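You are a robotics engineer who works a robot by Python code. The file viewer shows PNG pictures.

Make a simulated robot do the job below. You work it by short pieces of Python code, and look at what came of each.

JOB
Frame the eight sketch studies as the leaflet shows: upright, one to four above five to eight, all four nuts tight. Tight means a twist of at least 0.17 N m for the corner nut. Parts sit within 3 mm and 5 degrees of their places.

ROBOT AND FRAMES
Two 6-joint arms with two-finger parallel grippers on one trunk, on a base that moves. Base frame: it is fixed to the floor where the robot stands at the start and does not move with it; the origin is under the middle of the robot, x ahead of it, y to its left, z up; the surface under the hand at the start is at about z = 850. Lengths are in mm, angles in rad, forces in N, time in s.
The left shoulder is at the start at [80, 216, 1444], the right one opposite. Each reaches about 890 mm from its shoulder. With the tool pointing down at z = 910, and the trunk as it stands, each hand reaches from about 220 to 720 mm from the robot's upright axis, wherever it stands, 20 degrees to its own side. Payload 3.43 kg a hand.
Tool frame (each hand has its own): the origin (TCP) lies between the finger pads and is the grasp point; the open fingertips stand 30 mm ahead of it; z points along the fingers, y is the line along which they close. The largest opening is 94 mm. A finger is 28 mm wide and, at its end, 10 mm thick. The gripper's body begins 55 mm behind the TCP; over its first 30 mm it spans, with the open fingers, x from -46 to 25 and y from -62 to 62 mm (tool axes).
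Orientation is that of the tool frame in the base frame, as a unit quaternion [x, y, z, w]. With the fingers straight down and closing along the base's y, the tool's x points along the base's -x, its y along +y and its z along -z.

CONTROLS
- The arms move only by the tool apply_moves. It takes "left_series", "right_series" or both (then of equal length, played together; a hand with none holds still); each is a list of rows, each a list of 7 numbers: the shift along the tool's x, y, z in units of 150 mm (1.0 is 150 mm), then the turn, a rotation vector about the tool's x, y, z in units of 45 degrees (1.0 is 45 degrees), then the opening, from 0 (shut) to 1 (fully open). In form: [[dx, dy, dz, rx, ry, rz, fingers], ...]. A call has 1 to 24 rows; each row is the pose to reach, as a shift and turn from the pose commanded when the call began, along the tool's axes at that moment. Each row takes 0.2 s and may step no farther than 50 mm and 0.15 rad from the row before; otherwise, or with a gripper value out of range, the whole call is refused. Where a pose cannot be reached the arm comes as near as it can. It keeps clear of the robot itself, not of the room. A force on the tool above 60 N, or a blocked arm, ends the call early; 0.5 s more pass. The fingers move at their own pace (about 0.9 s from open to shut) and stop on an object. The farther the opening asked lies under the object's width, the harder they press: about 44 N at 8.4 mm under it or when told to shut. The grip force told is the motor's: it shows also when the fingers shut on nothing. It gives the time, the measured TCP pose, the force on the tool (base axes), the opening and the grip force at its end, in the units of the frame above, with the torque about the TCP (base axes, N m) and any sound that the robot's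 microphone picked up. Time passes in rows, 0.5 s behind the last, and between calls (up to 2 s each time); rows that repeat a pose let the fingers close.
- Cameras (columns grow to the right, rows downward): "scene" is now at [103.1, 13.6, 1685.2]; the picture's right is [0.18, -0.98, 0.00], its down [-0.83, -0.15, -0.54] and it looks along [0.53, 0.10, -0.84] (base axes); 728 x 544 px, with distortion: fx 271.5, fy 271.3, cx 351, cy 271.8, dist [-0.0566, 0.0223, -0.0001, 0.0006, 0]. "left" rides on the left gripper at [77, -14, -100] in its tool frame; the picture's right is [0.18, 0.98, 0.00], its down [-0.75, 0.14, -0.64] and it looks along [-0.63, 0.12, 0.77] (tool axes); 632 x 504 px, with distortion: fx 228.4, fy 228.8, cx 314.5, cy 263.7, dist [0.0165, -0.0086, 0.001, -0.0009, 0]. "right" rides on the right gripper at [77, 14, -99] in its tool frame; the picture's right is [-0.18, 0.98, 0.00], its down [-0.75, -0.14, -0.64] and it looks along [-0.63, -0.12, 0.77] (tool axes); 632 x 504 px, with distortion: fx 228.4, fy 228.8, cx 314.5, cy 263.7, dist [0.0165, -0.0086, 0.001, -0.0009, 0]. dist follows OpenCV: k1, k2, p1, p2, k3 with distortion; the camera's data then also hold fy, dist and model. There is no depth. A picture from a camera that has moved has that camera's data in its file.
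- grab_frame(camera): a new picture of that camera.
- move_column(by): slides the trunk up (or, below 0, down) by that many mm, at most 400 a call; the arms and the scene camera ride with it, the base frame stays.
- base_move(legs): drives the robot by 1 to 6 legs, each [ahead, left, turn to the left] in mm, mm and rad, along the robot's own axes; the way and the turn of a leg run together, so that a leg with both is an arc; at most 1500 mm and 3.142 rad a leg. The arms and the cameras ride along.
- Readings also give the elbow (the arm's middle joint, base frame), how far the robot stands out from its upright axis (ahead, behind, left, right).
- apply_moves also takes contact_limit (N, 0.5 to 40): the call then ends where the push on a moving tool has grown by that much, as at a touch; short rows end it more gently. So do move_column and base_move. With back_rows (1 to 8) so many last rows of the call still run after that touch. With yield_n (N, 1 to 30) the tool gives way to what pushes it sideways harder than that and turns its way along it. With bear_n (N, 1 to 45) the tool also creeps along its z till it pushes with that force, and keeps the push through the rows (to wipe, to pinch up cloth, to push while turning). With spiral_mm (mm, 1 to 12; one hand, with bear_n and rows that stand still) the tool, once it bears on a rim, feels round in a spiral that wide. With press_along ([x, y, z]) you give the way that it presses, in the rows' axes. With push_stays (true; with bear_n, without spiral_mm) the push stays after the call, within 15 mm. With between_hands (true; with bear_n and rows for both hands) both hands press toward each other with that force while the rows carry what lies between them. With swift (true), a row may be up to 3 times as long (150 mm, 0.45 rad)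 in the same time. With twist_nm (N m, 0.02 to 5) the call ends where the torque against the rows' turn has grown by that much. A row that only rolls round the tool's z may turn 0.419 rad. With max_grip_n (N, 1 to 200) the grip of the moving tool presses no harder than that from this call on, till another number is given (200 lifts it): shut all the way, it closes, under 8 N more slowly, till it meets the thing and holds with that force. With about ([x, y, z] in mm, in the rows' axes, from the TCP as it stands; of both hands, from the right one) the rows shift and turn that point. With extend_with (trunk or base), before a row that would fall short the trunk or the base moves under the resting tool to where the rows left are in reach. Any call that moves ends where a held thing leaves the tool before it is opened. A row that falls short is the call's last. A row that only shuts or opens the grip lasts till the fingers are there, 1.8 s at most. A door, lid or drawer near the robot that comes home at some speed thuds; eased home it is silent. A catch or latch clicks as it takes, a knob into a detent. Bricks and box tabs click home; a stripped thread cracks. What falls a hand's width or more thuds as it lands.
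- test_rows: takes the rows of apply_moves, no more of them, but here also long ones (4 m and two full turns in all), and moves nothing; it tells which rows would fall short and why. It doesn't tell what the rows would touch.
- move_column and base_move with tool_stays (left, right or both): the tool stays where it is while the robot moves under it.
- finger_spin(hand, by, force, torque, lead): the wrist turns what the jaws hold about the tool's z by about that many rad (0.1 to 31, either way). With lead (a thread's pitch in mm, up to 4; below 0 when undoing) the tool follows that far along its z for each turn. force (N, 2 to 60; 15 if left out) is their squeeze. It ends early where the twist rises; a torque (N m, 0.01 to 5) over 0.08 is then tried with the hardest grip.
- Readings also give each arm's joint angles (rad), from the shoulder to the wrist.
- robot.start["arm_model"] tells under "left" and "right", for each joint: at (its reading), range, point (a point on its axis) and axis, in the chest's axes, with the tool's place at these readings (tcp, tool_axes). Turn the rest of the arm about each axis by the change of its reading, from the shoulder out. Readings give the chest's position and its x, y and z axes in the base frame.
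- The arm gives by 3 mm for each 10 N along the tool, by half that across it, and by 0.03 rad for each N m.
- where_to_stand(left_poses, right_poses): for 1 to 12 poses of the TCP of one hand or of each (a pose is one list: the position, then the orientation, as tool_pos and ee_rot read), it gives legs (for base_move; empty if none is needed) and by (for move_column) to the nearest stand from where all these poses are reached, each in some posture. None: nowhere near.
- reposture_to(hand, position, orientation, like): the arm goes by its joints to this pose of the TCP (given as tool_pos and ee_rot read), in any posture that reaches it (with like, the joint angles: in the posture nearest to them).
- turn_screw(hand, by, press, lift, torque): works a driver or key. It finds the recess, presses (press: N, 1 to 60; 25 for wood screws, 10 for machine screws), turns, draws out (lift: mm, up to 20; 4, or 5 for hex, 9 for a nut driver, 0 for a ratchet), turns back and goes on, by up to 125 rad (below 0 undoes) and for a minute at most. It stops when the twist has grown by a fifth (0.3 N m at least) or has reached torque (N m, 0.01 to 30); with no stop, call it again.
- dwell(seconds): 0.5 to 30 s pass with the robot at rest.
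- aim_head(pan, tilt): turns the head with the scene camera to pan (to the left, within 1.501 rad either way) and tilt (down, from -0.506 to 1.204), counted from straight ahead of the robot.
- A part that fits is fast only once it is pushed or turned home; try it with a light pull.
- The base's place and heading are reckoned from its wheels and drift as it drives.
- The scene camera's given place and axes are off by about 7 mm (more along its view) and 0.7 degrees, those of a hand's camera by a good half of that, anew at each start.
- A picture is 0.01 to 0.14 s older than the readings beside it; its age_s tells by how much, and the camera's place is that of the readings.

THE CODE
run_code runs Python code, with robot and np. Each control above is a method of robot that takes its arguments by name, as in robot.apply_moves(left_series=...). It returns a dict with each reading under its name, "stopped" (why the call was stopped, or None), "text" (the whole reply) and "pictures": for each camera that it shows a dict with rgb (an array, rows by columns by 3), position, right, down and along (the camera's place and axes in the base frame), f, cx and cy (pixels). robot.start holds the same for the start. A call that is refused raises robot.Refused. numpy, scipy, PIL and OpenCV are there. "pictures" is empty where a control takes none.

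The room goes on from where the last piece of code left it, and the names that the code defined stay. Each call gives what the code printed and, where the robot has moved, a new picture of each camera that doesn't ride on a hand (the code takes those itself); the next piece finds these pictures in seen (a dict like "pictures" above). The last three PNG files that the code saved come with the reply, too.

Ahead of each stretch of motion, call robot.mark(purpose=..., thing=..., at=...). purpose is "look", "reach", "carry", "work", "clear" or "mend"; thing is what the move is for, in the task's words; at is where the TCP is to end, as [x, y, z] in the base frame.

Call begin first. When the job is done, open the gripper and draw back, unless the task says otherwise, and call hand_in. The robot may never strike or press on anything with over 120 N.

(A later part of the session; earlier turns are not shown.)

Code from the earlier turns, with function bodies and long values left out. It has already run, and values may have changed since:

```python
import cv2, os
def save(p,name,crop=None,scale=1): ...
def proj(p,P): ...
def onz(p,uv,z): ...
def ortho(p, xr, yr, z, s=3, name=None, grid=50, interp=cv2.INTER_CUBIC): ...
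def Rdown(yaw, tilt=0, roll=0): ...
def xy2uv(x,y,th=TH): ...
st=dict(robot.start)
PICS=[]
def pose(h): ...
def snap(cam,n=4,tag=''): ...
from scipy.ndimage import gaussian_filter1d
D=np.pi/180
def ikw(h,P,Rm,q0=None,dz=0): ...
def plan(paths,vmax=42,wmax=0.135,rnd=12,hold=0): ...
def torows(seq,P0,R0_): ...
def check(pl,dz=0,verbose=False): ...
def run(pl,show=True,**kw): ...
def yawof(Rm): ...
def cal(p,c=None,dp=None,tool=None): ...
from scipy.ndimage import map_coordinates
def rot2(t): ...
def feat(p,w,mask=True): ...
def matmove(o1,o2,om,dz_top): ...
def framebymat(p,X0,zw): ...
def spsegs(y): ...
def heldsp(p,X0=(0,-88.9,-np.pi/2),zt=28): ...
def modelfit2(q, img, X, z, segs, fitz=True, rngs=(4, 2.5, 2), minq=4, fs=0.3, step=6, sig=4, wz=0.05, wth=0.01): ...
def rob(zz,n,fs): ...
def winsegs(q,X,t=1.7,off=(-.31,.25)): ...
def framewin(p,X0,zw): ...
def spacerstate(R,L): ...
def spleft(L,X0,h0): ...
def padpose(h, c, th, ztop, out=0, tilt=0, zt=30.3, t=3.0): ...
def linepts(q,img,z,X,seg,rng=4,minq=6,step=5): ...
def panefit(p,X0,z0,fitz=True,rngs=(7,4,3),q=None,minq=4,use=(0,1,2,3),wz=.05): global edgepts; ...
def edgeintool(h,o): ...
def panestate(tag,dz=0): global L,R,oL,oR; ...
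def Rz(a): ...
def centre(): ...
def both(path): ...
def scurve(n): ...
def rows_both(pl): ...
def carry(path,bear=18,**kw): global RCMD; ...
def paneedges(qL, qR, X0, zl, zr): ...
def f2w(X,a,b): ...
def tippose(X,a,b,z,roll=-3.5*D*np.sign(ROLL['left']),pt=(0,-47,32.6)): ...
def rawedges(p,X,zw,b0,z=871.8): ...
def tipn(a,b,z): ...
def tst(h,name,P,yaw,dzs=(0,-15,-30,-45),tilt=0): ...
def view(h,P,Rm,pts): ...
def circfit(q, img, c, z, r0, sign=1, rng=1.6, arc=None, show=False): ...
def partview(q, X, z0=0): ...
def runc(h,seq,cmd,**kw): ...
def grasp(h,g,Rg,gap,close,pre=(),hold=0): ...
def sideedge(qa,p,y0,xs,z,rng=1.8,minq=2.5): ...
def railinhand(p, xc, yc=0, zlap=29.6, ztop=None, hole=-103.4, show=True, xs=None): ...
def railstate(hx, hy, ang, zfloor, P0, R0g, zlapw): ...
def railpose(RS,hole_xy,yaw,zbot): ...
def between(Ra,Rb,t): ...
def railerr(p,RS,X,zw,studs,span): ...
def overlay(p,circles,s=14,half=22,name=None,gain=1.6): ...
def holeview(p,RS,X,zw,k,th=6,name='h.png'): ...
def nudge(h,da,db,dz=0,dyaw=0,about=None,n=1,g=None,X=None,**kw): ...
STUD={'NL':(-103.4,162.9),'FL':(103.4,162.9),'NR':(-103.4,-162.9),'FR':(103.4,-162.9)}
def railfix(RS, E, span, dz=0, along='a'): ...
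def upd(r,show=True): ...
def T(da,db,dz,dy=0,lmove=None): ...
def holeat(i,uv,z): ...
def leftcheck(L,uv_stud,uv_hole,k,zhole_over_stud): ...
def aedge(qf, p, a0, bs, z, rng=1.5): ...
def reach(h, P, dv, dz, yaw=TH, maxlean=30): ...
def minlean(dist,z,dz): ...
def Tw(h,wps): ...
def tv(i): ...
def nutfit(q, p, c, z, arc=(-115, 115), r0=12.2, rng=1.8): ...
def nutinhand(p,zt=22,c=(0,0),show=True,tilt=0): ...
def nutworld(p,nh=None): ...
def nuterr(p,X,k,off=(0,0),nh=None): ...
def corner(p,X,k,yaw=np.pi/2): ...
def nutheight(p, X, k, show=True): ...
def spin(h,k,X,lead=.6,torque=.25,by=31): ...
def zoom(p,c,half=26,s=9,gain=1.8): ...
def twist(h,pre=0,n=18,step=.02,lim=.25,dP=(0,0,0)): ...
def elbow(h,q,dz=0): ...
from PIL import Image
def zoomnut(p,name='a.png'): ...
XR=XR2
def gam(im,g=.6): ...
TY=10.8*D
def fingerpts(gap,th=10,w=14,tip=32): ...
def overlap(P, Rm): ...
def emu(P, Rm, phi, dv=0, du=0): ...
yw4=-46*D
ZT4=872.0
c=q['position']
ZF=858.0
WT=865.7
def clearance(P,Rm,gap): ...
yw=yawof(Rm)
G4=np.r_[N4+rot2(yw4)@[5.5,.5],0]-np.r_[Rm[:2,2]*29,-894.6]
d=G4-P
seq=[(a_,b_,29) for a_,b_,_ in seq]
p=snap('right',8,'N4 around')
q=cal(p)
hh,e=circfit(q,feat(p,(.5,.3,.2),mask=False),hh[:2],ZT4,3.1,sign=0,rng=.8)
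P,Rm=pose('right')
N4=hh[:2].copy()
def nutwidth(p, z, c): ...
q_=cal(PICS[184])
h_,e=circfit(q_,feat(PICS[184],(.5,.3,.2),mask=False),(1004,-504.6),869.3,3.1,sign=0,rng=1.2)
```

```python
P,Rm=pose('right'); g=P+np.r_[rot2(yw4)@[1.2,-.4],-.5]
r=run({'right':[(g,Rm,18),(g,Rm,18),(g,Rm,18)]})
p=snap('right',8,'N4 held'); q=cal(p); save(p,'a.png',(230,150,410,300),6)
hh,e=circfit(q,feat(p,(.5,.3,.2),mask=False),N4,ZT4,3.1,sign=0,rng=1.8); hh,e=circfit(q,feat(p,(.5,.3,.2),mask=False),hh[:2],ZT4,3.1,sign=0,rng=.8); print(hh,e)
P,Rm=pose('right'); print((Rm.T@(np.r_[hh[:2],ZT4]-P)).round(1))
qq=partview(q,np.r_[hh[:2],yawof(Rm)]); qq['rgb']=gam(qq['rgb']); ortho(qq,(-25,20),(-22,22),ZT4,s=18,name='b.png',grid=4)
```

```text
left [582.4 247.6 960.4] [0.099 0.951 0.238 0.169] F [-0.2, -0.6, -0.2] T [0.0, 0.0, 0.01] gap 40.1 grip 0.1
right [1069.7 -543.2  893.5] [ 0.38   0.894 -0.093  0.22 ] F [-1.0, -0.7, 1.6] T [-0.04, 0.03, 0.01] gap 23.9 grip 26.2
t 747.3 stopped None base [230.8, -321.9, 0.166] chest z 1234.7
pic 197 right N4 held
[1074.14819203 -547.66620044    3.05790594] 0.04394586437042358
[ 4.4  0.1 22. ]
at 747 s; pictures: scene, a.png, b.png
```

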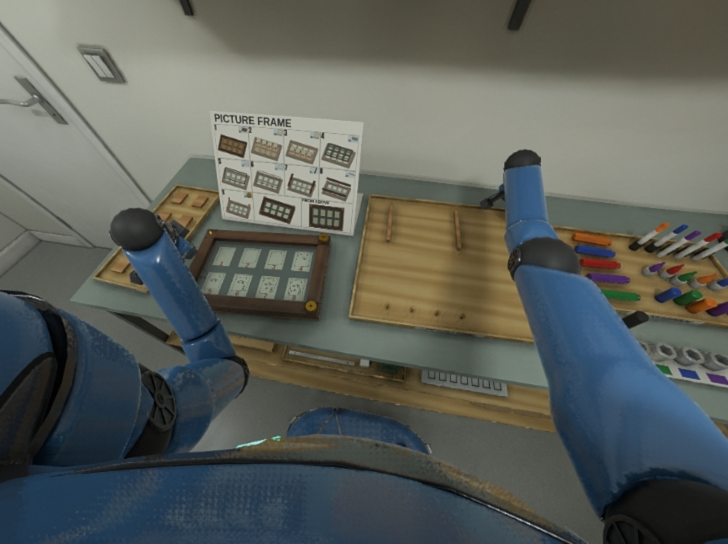

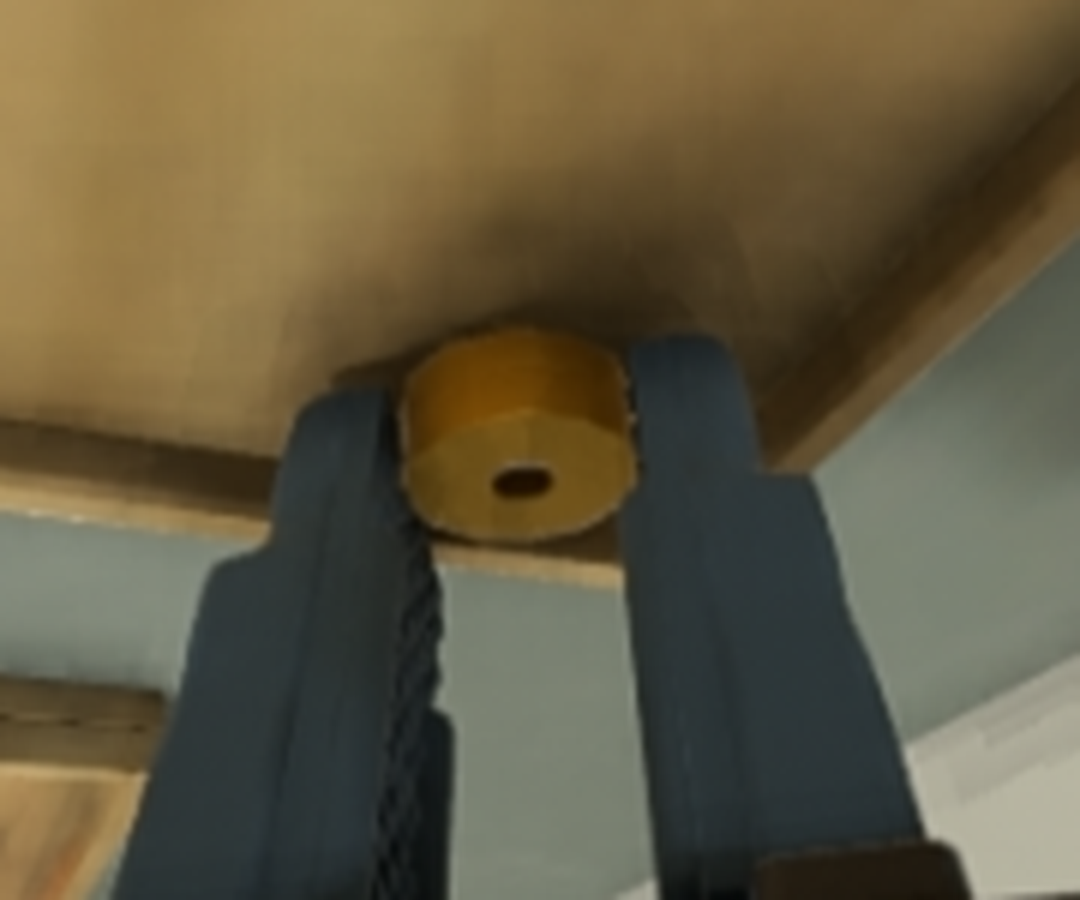

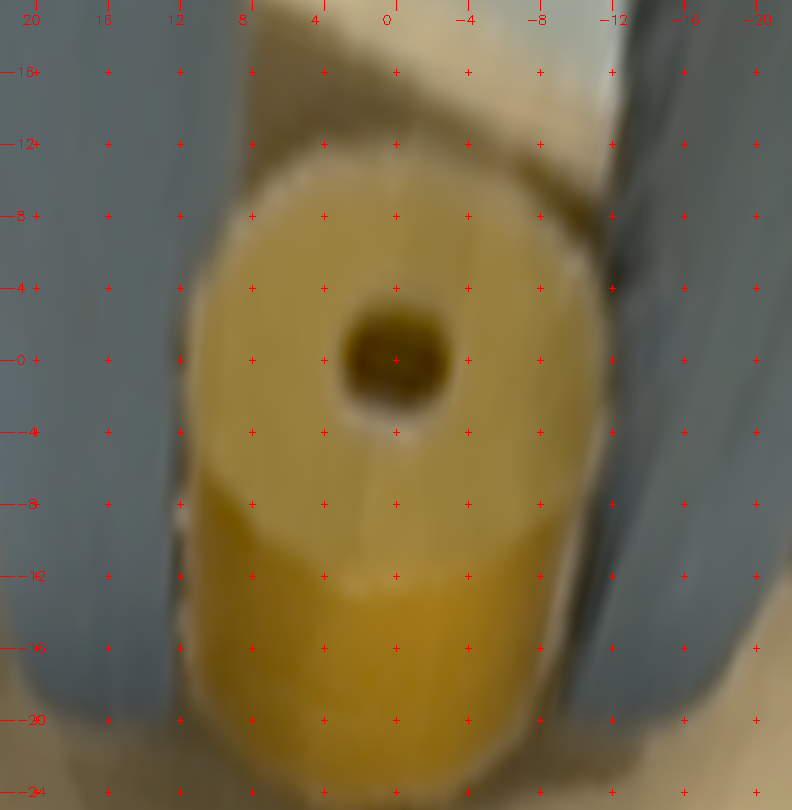

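```python
s=PICS[194]
for px in [(55,236),(20,262),(185,157),(72,300)]:
    for z in (0,850):
        w=onz(s,px,z)[0]; print(px,z,xy2uv(*w[:2]).round())
P0,R0=pose('right'); 
NT=np.array([2.9,0,24.2])  # nut top centre in the tool
TL=np.arccos(-R0[2,2]); print(TL/D)
SL=f2w(XR[0],*STUD['FL']); print(SL,xy2uv(*SL))
DR=320; hd=st['robot x, y, heading'][2]; dv=rot2(hd)@[0,DR]
yw5=60*D; R5=Rdown(yw5,TL)
def tcp_for(top,Rm): return np.asarray(top)-Rm@NT
E=tcp_for(np.r_[SL-dv,XR[1]+23.7+14+26],R5); print(E)
w=[(P0+[-1,1,14],R0,18,.5),(P0+[-25,22,45],Rdown(-38*D,TL),18),(np.array([965,-400,948.]),Rdown(-5*D,TL),18),(np.array([850,-210,960.]),Rdown(35*D,TL),18),(E,R5,18)]
pl=plan({'right':w},rnd=14); ok=check(pl); t=robot.test_rows(right_series=torows(pl['right'],*pose('right')))['text']; print(t[:300])
# the places after the step, as seen from here
for Rm_,z in ((R5,930),(Rdown(yw5),928),(Rdown(yw5),918),(Rdown(30*D),940)):
    print(ikw('right',np.r_[SL-dv,z],Rm_,[-.67,1,0,.85,0,-1.8,0]))
```

```text
(55, 236) 0 [1117. 2023.]
(55, 236) 850 [635. 661.]
(20, 262) 0 [ 872. 2073.]
(20, 262) 850 [531. 682.]
(185, 157) 0 [2158. 1553.]
(185, 157) 850 [1077.  461.]
(72, 300) 0 [ 682. 1510.]
(72, 300) 850 [451. 443.]
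27.627624470682214
[688.24127709 267.00185825] [722.74950623 150.33029985]
[736.79127033 -56.09280725 961.23744612]
right 17 rows; max ik err 0.0 at 3 qmin [-0.68  0.6   0.    0.59 -0.37 -1.82 -0.16] qmax [ 0.09  1.07  0.    1.7   0.1  -1.35  0.89] maxstep 0.31
every row is in reach
(array([-0.68214516,  0.6202618 ,  0.        ,  1.5552406 ,  0.09371274, -1.70107376, -0.16659762]), np.float64(2.529899981423726e-13))
(array([-0.71295623,  0.91433351,  0.        ,  1.05774514,  0.00014139, -1.972089  , -0.17043019]), np.float64(6.841501010516282e-11))
(array([-0.71295787,  0.90429843,  0.        ,  1.04535148,  0.00014046, -1.94966026, -0.17042957]), np.float64(1.587442810561262e-13))
(array([-0.7129317 ,  0.92725777,  0.        ,  1.07094429,  0.00014251, -1.99821242,  0.35314527]), np.float64(1.2947273586509391e-11))
at 747 s; pictures: scene
```

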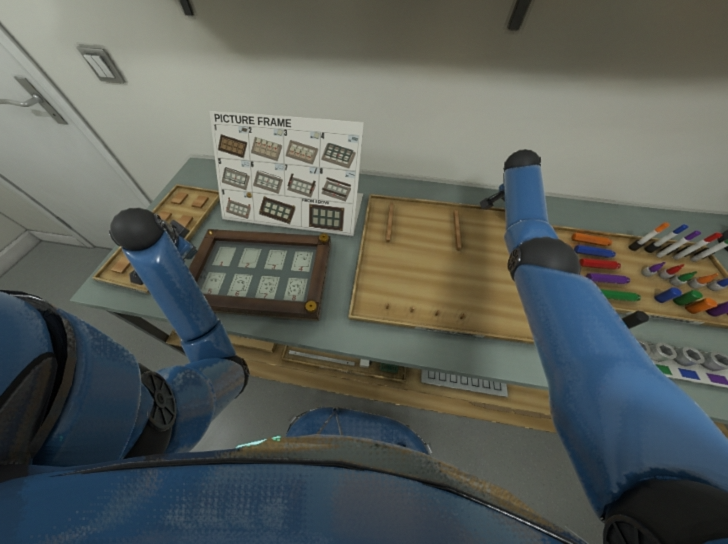

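```python
DR=280; dv=rot2(hd)@[0,DR]
E=tcp_for(np.r_[SL-dv,XR[1]+23.7+14+26],R5); print(E)
w=[(P0+[-1,1,14],R0,18,.5),(P0+[-25,22,45],Rdown(-38*D,TL),18),(np.array([965,-400,948.]),Rdown(-5*D,TL),18),(np.array([840,-195,961.]),Rdown(35*D,TL),18),(E,R5,18)]
pl=plan({'right':w},rnd=14); ok=check(pl); t=robot.test_rows(right_series=torows(pl['right'],*pose('right')))['text']; print(t[:300])
if ok and 'every row' in t:
    robot.mark(purpose='carry',thing='fourth corner nut',at=tcp_for(np.r_[SL,XR[1]+31],R5).tolist())
    r=run(pl)
    if not r['stopped'] and st['right_finger_gap']>22:
        r=upd(robot.base_move(legs=[[0,DR,0]])); print(r['text'].split('stops so far')[1])
        p=snap('right',8,'FL high'); save(p,'a.png',None,2)
```

```text
[730.18172365 -16.64266285 961.23744612]
right 18 rows; max ik err 0.0 at 13 qmin [-0.74  0.6   0.    0.59 -0.37 -1.82 -0.12] qmax [ 0.09  1.07  0.    1.7   0.07 -1.35  0.89] maxstep 0.3
every row is in reach
left [582.6 247.5 960.5] [0.099 0.951 0.238 0.169] F [-0.3, -0.1, -0.3] T [-0.02, -0.04, 0.01] gap 40.1 grip 0.0
right [727.6 -18.7 961.6] [-0.488  0.84   0.123  0.204] F [-0.1, 0.8, -0.3] T [0.0, 0.01, -0.01] gap 23.9 grip 25.7
t 751.5 stopped None base [230.8, -321.9, 0.166] chest z 1234.7
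left [533.  521.4 960.9] [0.097 0.951 0.239 0.169] F [-0.3, -0.1, 0.1] T [0.02, 0.02, 0.01] gap 40.1 grip 0.0
right [678.5 254.7 961.3] [-0.488  0.84   0.123  0.205] F [0.0, 0.0, 0.1] T [0.04, -0.01, -0.01] gap 23.9 grip 25.9
t 753.9 stopped None base [183.7, -47.2, 0.171] chest z 1234.5
: 1
pic 198 right FL high
at 754 s; pictures: scene, a.png
```

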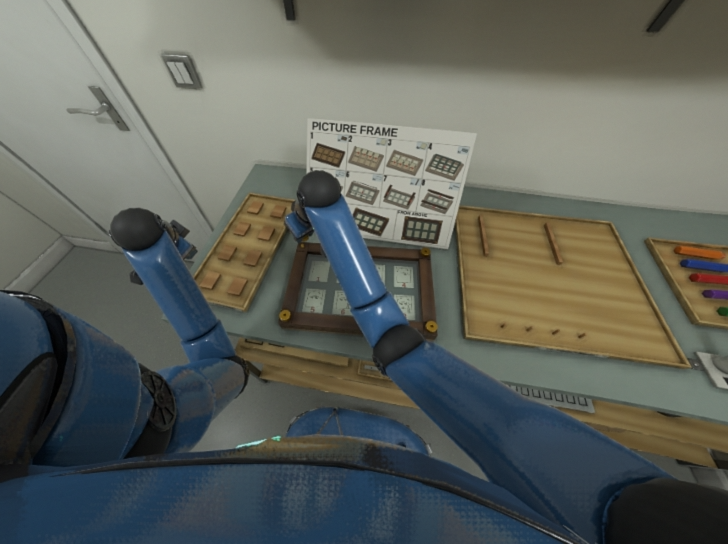

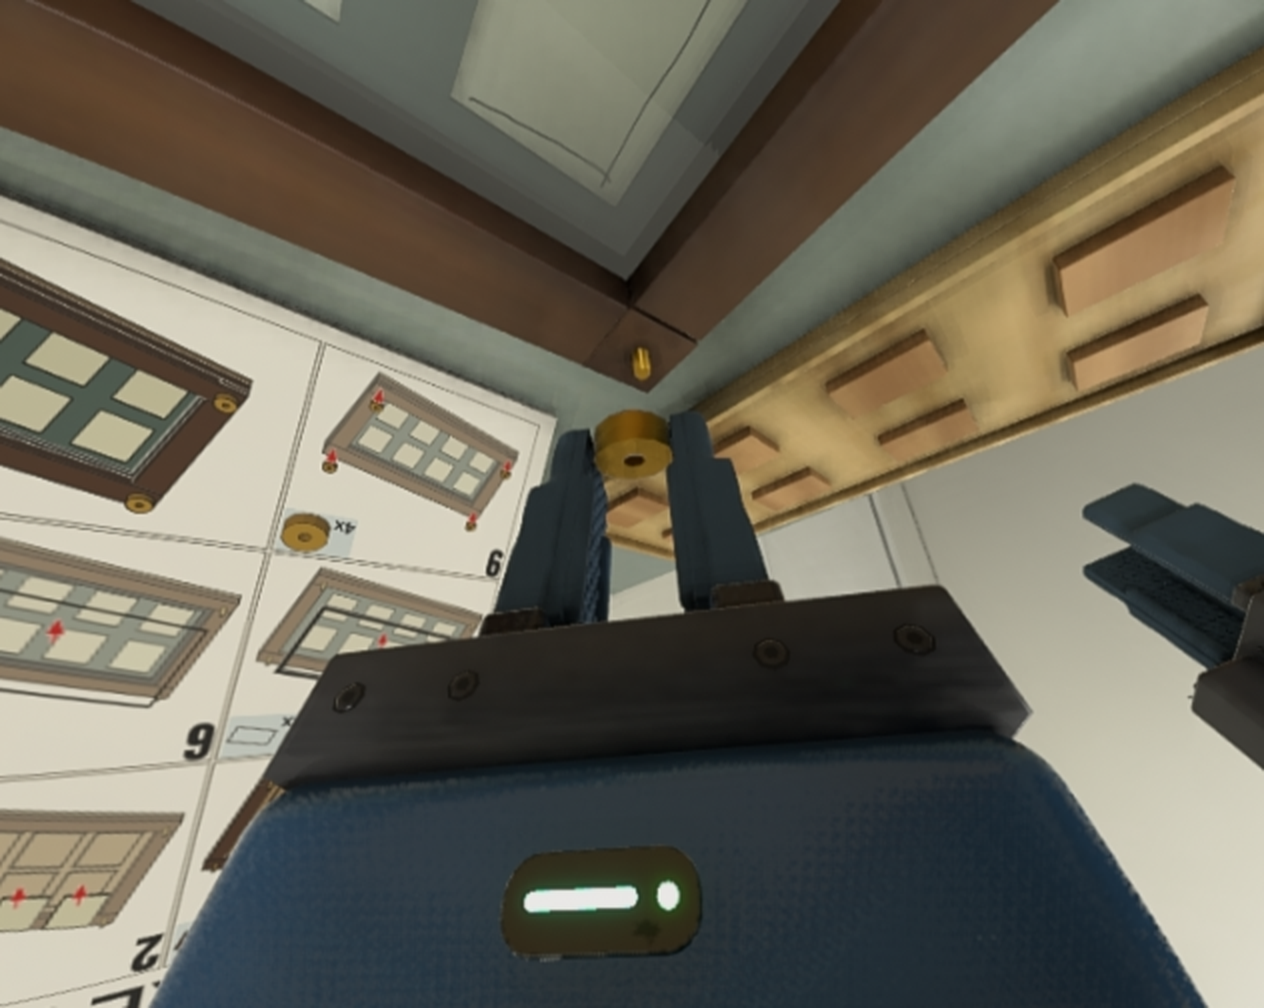

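```python
def nuttool(p,nt=None):
    # hole's ray cut with the level plane through the present estimate of the nut's top
    nt=NT if nt is None else nt; P,Rm=p['tool']; w=P+Rm@nt; q=cal(p); f=feat(p,(.5,.3,.2),mask=False)
    h,e=circfit(q,f,w[:2],w[2],3.1,sign=0,rng=1.6); h,e=circfit(q,f,h[:2],w[2],3.1,sign=0,rng=.8)
    top=np.r_[h[:2],w[2]]; print('nut top',top.round(2),'in tool',(Rm.T@(top-P)).round(2),'r',round(h[2],2)); return top
top=nuttool(p)
try: XL5=framewin(p,XR[0],XR[1])
except Exception as ex: print(ex)
q=cal(p); qq=partview(q,np.r_[SL,XR[0][2]]); qq['rgb']=gam(qq['rgb'])
ortho(qq,(-70,30),(-70,30),XR[1]+13.2,s=10,name='a.png',grid=10)
ortho(qq,(-20,20),(-20,20),XR[1]+23.7,s=20,name='b.png',grid=5)
pl_=snap('left',4,'FL side'); save(pl_,'c.png',None,1.5)
print(q['position'],qq['position'])
```

```text
nut top [682.63 262.05 938.52] in tool [ 3.11 -0.11 24.09] r 3.1
frame by windows [626.8   81.73] 15.03 875.46 2 0.05
pic 199 left FL side
[ 611.81701851  162.06866139 1012.22044606] [-101.18583219  -81.32078742 1012.22044606]
at 754 s; pictures: a.png, b.png, c.png
```

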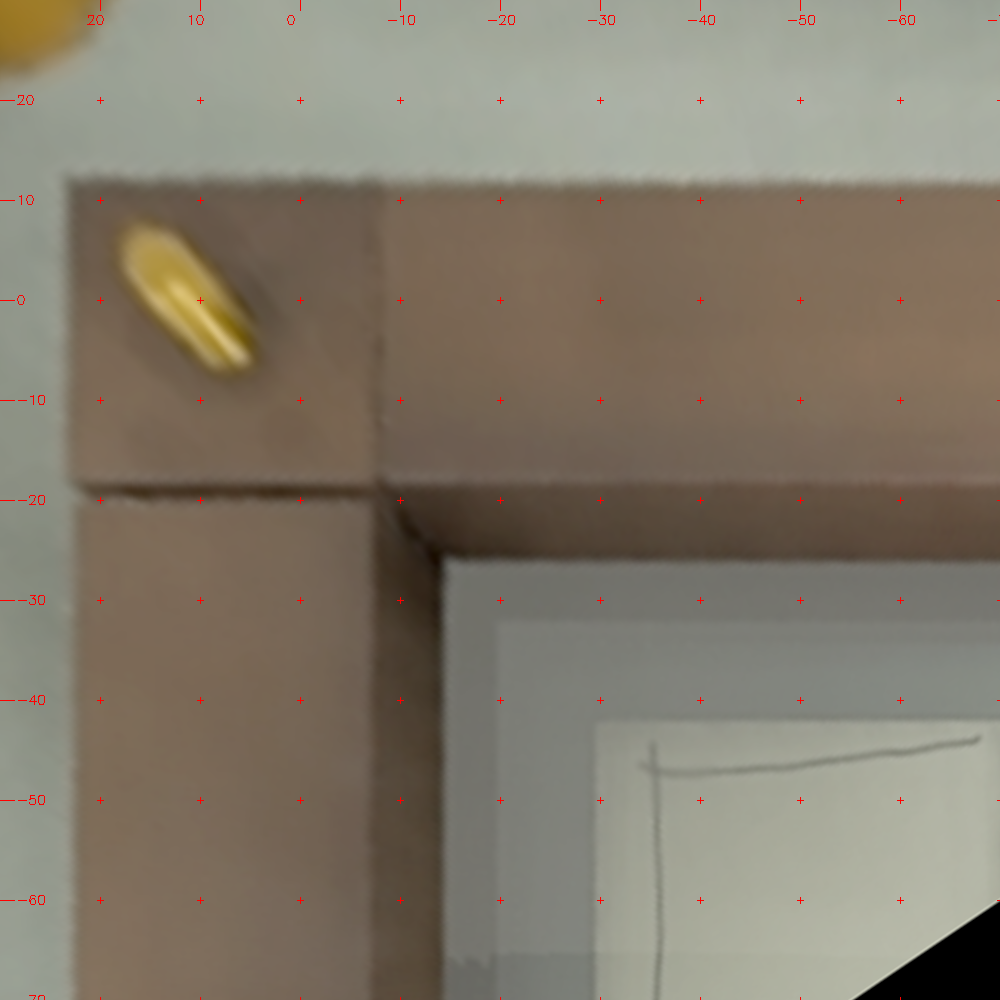

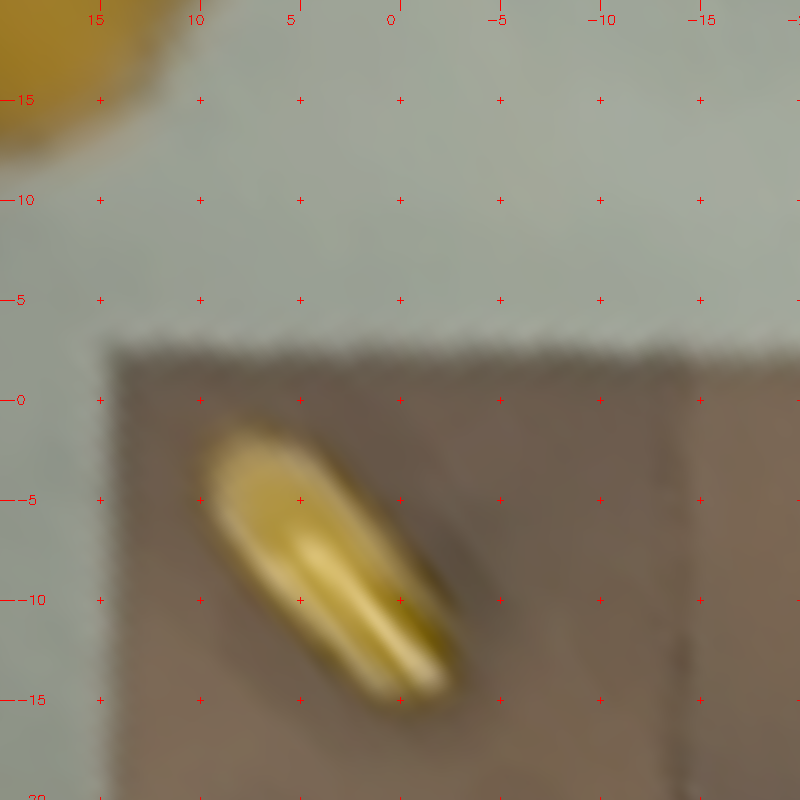

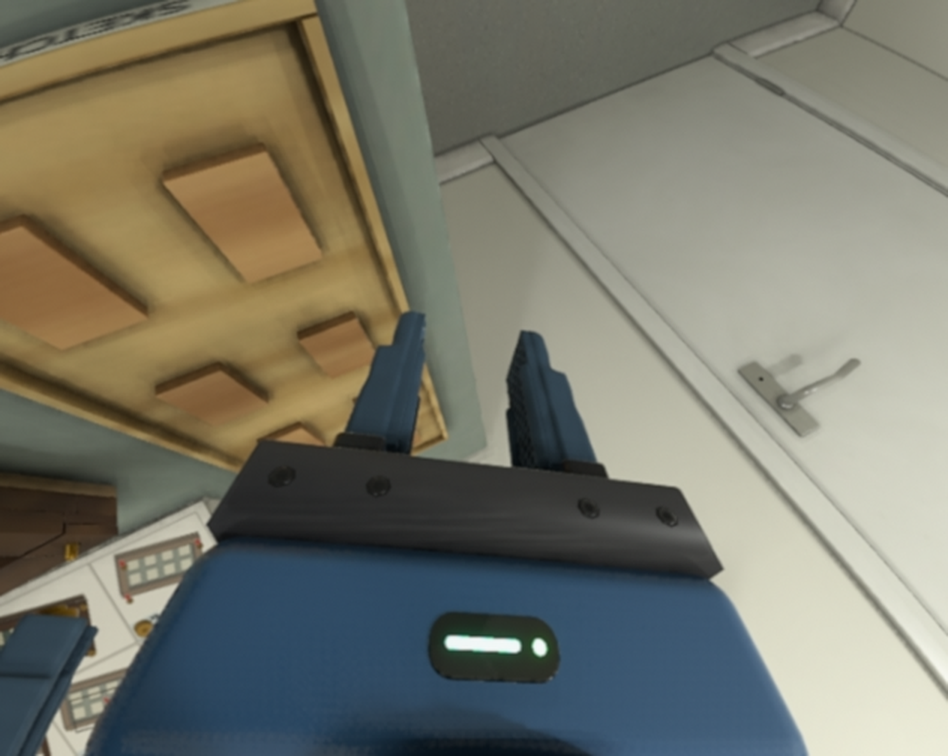

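```python
S5=SL+rot2(XR[0][2])@[-4.2,7.0]; P,Rm=pose('right'); NT=Rm.T@(top-P)
d=np.r_[S5,916.5]-top; print(S5,d)
r=run({'right':[(P+d*k*np.array([1,1,k**.5]),Rm,18) for k in (.4,.8,1)]})
p=snap('right',8,'FL over'); top=nuttool(p); q=cal(p); save(p,'a.png',(240,140,400,280),6)
qq=partview(q,np.r_[S5,XR[0][2]]); qq['rgb']=gam(qq['rgb']); ortho(qq,(-30,25),(-30,25),XR[1]+13.2,s=16,name='b.png',grid=5)
pl_=snap('left',10,'FL side'); ql=cal(pl_); uv=proj(ql,np.r_[S5,900][None])[0]; print(uv,ql['position'])
l2=dict(pl_); l2['rgb']=gam(pl_['rgb'],.7); save(l2,'c.png',(max(0,int(uv[0])-45),int(uv[1])-35,max(0,int(uv[0])-45)+90,int(uv[1])+55),10)
```

```text
[682.35825588 272.66136896] [ -0.26985356  10.61427009 -22.01808096]
left [532.1 524.2 959.9] [0.097 0.951 0.238 0.169] F [0.2, 0.4, -0.2] T [-0.04, 0.04, -0.01] gap 40.1 grip 0.0
right [678.2 267.6 940.9] [-0.489  0.839  0.122  0.204] F [0.0, 0.7, -0.5] T [0.01, 0.0, -0.01] gap 23.9 grip 26.3
t 755.1 stopped None base [183.6, -46.9, 0.171] chest z 1234.3
pic 200 right FL over
nut top [682.3 274.9 918.1] in tool [ 3.11 -0.1  24.09] r 3.1
pic 201 left FL side
[ 40.6307674  379.88204048] [ 419.24662756  491.90329456 1014.49434161]
at 755 s; pictures: scene, a.png, b.png, c.png
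```

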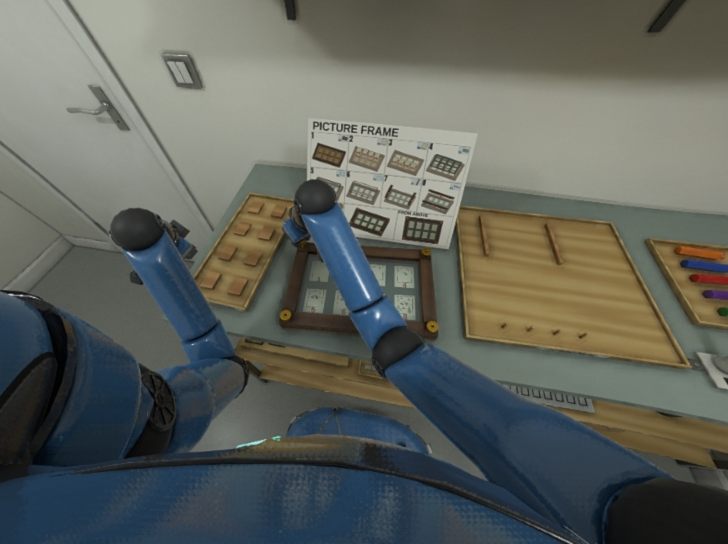

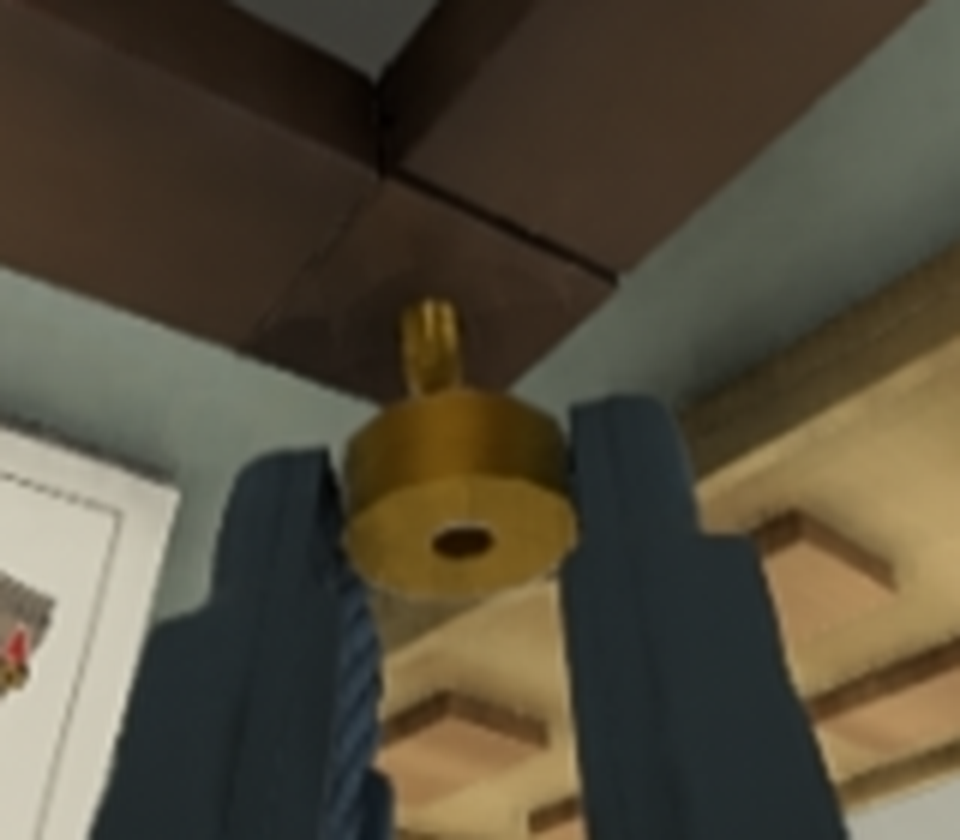

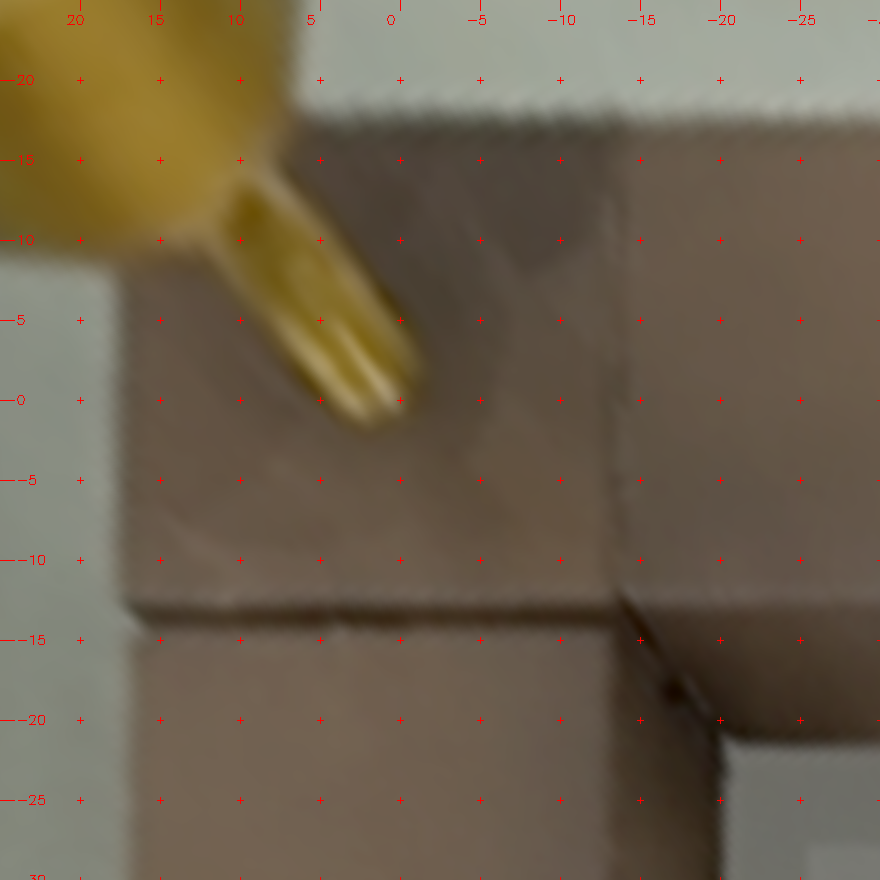

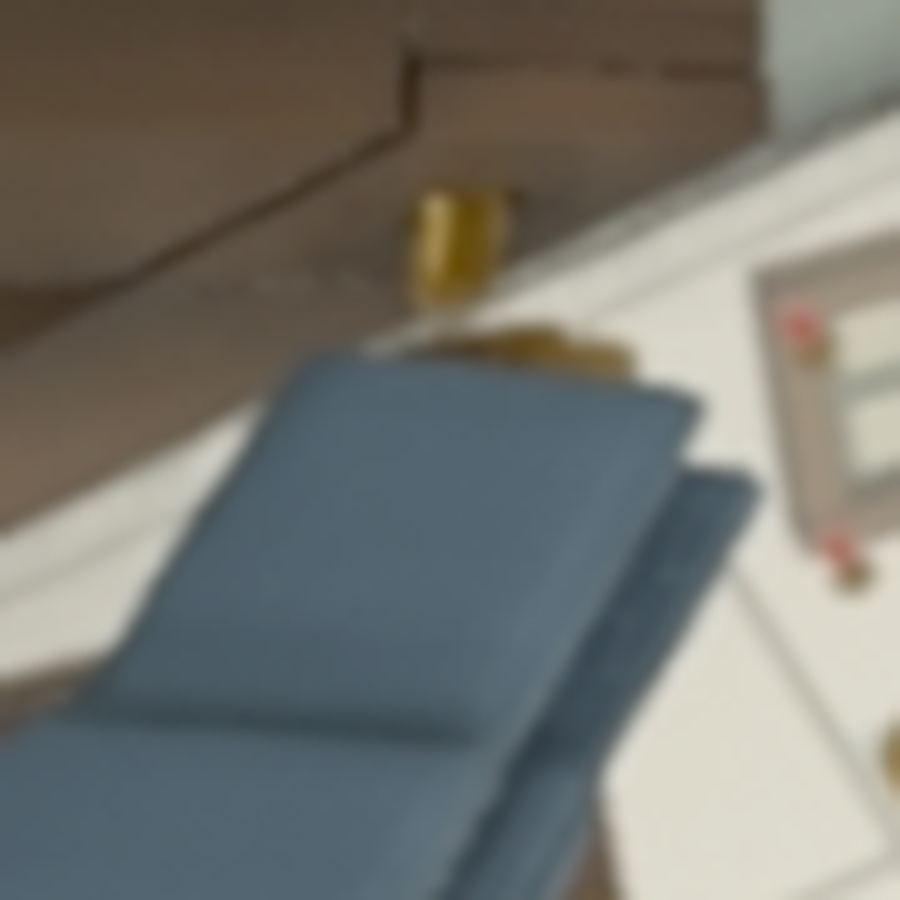

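```python
def sideview(pp,c,name,zr=(880,925),w=25,s=18):
    q=cal(pp); az=np.arctan2(*(np.asarray(c)-q['position'][:2])[::-1]); rt=np.array([np.sin(az),-np.cos(az)])
    ts=np.arange(-w,w,1/s); zs=np.arange(zr[1],zr[0],-1/s); T,Z=np.meshgrid(ts,zs)
    uv=proj(q,np.concatenate([np.asarray(c)+T[...,None]*rt,Z[...,None]],-1)).astype(np.float32)
    im=cv2.remap(gam(pp['rgb'],.7),uv[...,0],uv[...,1],cv2.INTER_CUBIC)
    for t in range(-w+5,w,5):
        for z in range(zr[0]+5,zr[1],5): cv2.drawMarker(im,(int((t+w)*s),int((zr[1]-z)*s)),(255,0,0),cv2.MARKER_CROSS,6,1)
        cv2.putText(im,str(t),(int((t+w)*s)-8,14),0,.45,(255,0,0),1)
    for z in range(zr[0]+5,zr[1],5): cv2.putText(im,str(z),(2,int((zr[1]-z)*s)+4),0,.45,(255,0,0),1)
    Image.fromarray(im).save(name); print('right-hand direction in the view',rt.round(3)); return rt
S6=S5+rot2(XR[0][2])@[1.4,1.8]
rtL=sideview(PICS[201],S6,'a.png',zr=(885,930),w=30,s=16); rtR=sideview(PICS[200],S6,'b.png',zr=(880,935),w=20,s=16)
```

```text
right-hand direction in the view [-0.635 -0.772]
right-hand direction in the view [ 0.813 -0.582]
at 755 s; pictures: a.png, b.png
```

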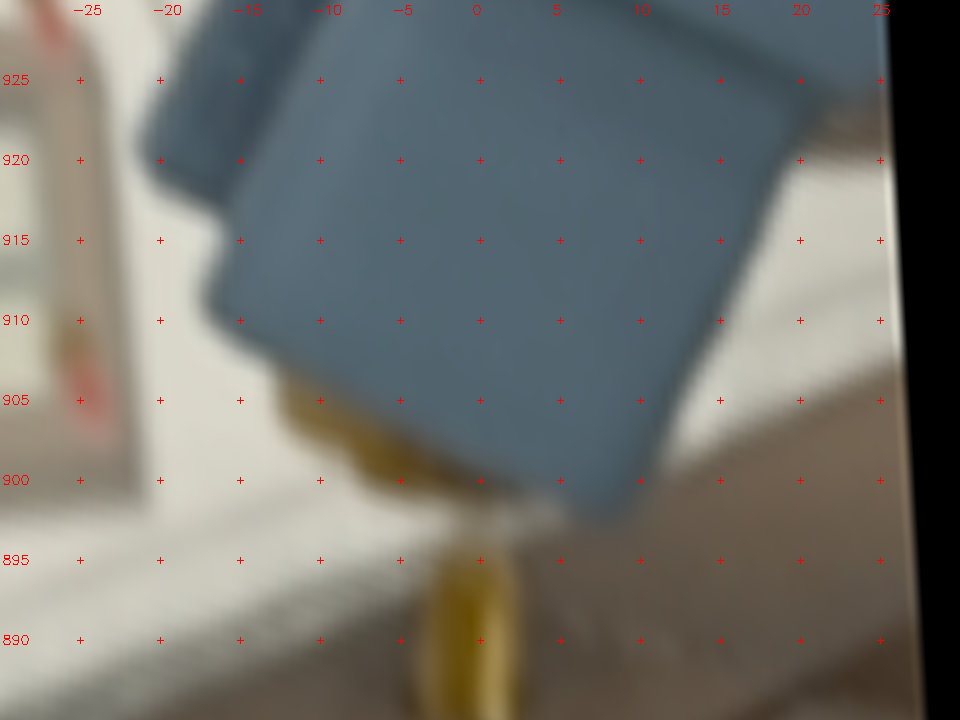

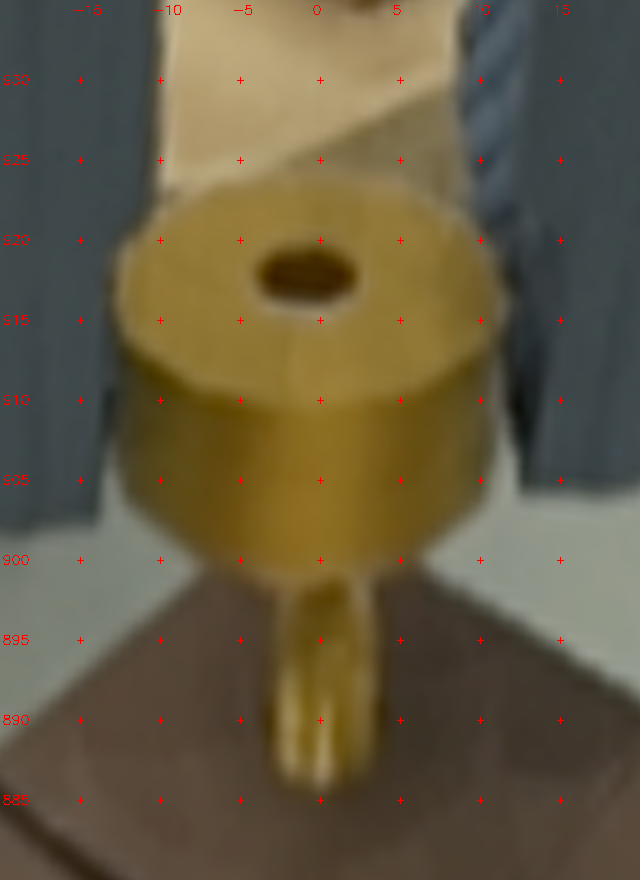

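```python
P,Rm=pose('right'); d=np.r_[rtR*1.2,0]
seq=[(P+d+[0,0,-2.0],Rm,18)]+[(P+d+[0,0,-2.0-1.4*k],Rm,18) for k in range(1,10)]
r=run({'right':seq},contact_limit=3.5)
p=snap('right',8,'FL on'); top=nuttool(p); pl_=snap('left',10,'FL side')
sideview(pl_,S6,'a.png',zr=(875,920),w=30,s=16); sideview(p,S6,'b.png',zr=(870,925),w=20,s=16)
```

```text
left [531.9 524.3 960. ] [0.097 0.951 0.238 0.169] F [-0.4, -0.4, -0.4] T [0.0, -0.02, 0.02] gap 40.1 grip 0.1
right [679.4 265.9 928.6] [-0.489  0.84   0.121  0.204] F [0.1, -0.4, 0.8] T [-0.02, 0.04, -0.02] gap 23.9 grip 26.4
t 757.3 stopped stopped in row 8 (right hand): the force on the tool changed by as much as was asked; the commanded pose now lies on the row's line, as far along as the tool got base [183.6, -46.9, 0.171] chest z 1234.3
pic 202 right FL on
nut top [683.18 272.77 905.79] in tool [ 3.55  0.01 23.86] r 3.15
pic 203 left FL side
right-hand direction in the view [-0.635 -0.772]
right-hand direction in the view [ 0.821 -0.571]
at 757 s; pictures: scene, a.png, b.png
```

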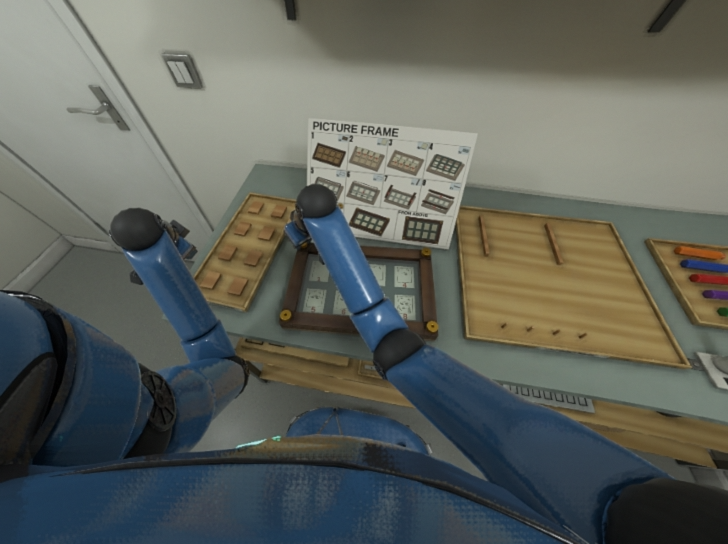

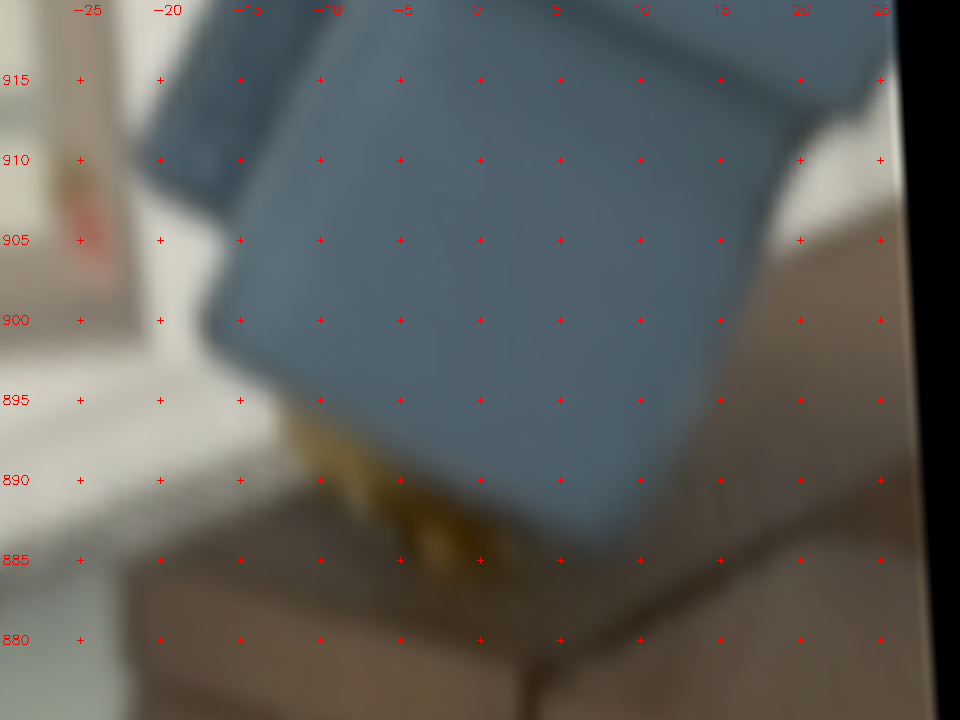

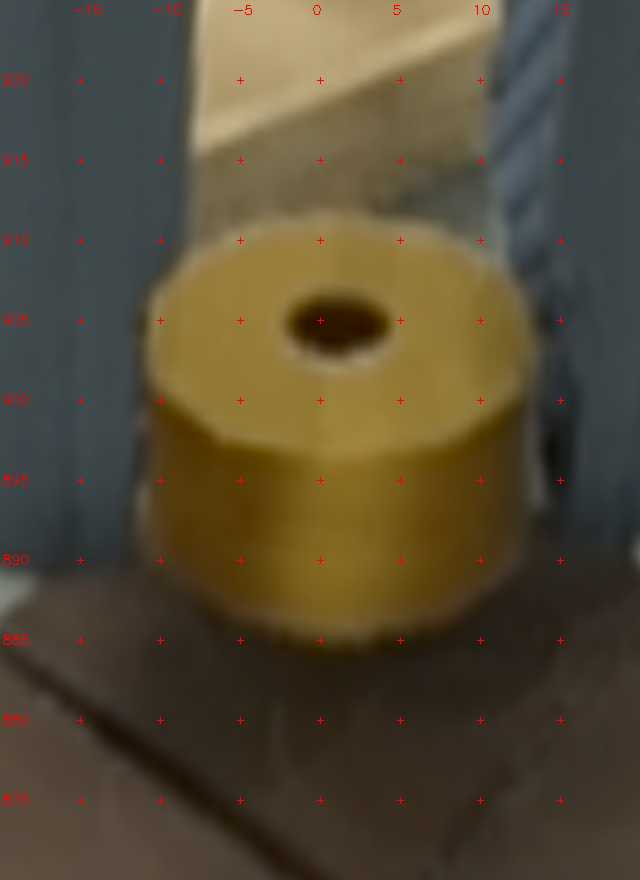

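```python
P,Rm=pose('right'); yw=yawof(Rm); G=np.r_[top[:2]+[-.1,-.3],926.6]
robot.mark(purpose='work',thing='fourth corner nut',at=G.tolist())
seq=[(P,Rm,37)]+[(P+(G-P)*k,Rdown(yw,TL*(1-k)),37) for k in (.15,.4,.65,.88,1)]
ok=check({'right':seq}); t=robot.test_rows(right_series=torows(seq,P,Rm))['text']; print(t[:200])
if ok and 'every row' in t:
    r=run({'right':seq})
    p=snap('right',8,'FL upright'); save(p,'a.png',None,2)
    X0=np.r_[S6-rot2(XR[0][2])@STUD['FL'],XR[0][2]]
    XF=framewin(p,X0,874.); nutheight(p,XF,'FL'); h,q=nutinhand(p,21.5)
    ortho(corner(p,XF,'FL',0),(-25,25),(-25,25),13.2-23.7,s=16,name='b.png',grid=5)
    pl_=snap('left',10,'FL side'); sideview(pl_,S6,'c.png',zr=(875,920),w=30,s=16)
```

```text
right 6 rows; max ik err 0.0 at 1 qmin [-0.77  0.68  0.    0.8   0.   -1.84 -0.12] qmax [-0.74  1.04  0.    1.44  0.07 -1.65 -0.12] maxstep 0.18
every row is in reach
left [532.  524.3 959.8] [0.097 0.951 0.238 0.169] F [0.3, 0.4, 0.4] T [0.01, 0.0, 0.01] gap 40.1 grip 0.0
right [683.2 272.8 926.5] [-0.504  0.864  0.    -0.001] F [0.4, -0.2, 1.0] T [-0.01, 0.0, 0.02] gap 37.7 grip 0.1
t 759.2 stopped None base [183.6, -46.9, 0.171] chest z 1234.3
pic 204 right FL upright
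frame by windows [626.12  88.32] 15.4 872.98 6 0.04
right FL nut top over wall 30.54 miss [ 0.31 -0.43] TCP [ 0.62 -0.2  53.52]
right nut hole in hand [-1.29  0.18  3.17] 0.03
pic 205 left FL side
right-hand direction in the view [-0.635 -0.772]
at 759 s; pictures: scene, a.png, b.png, c.png
```

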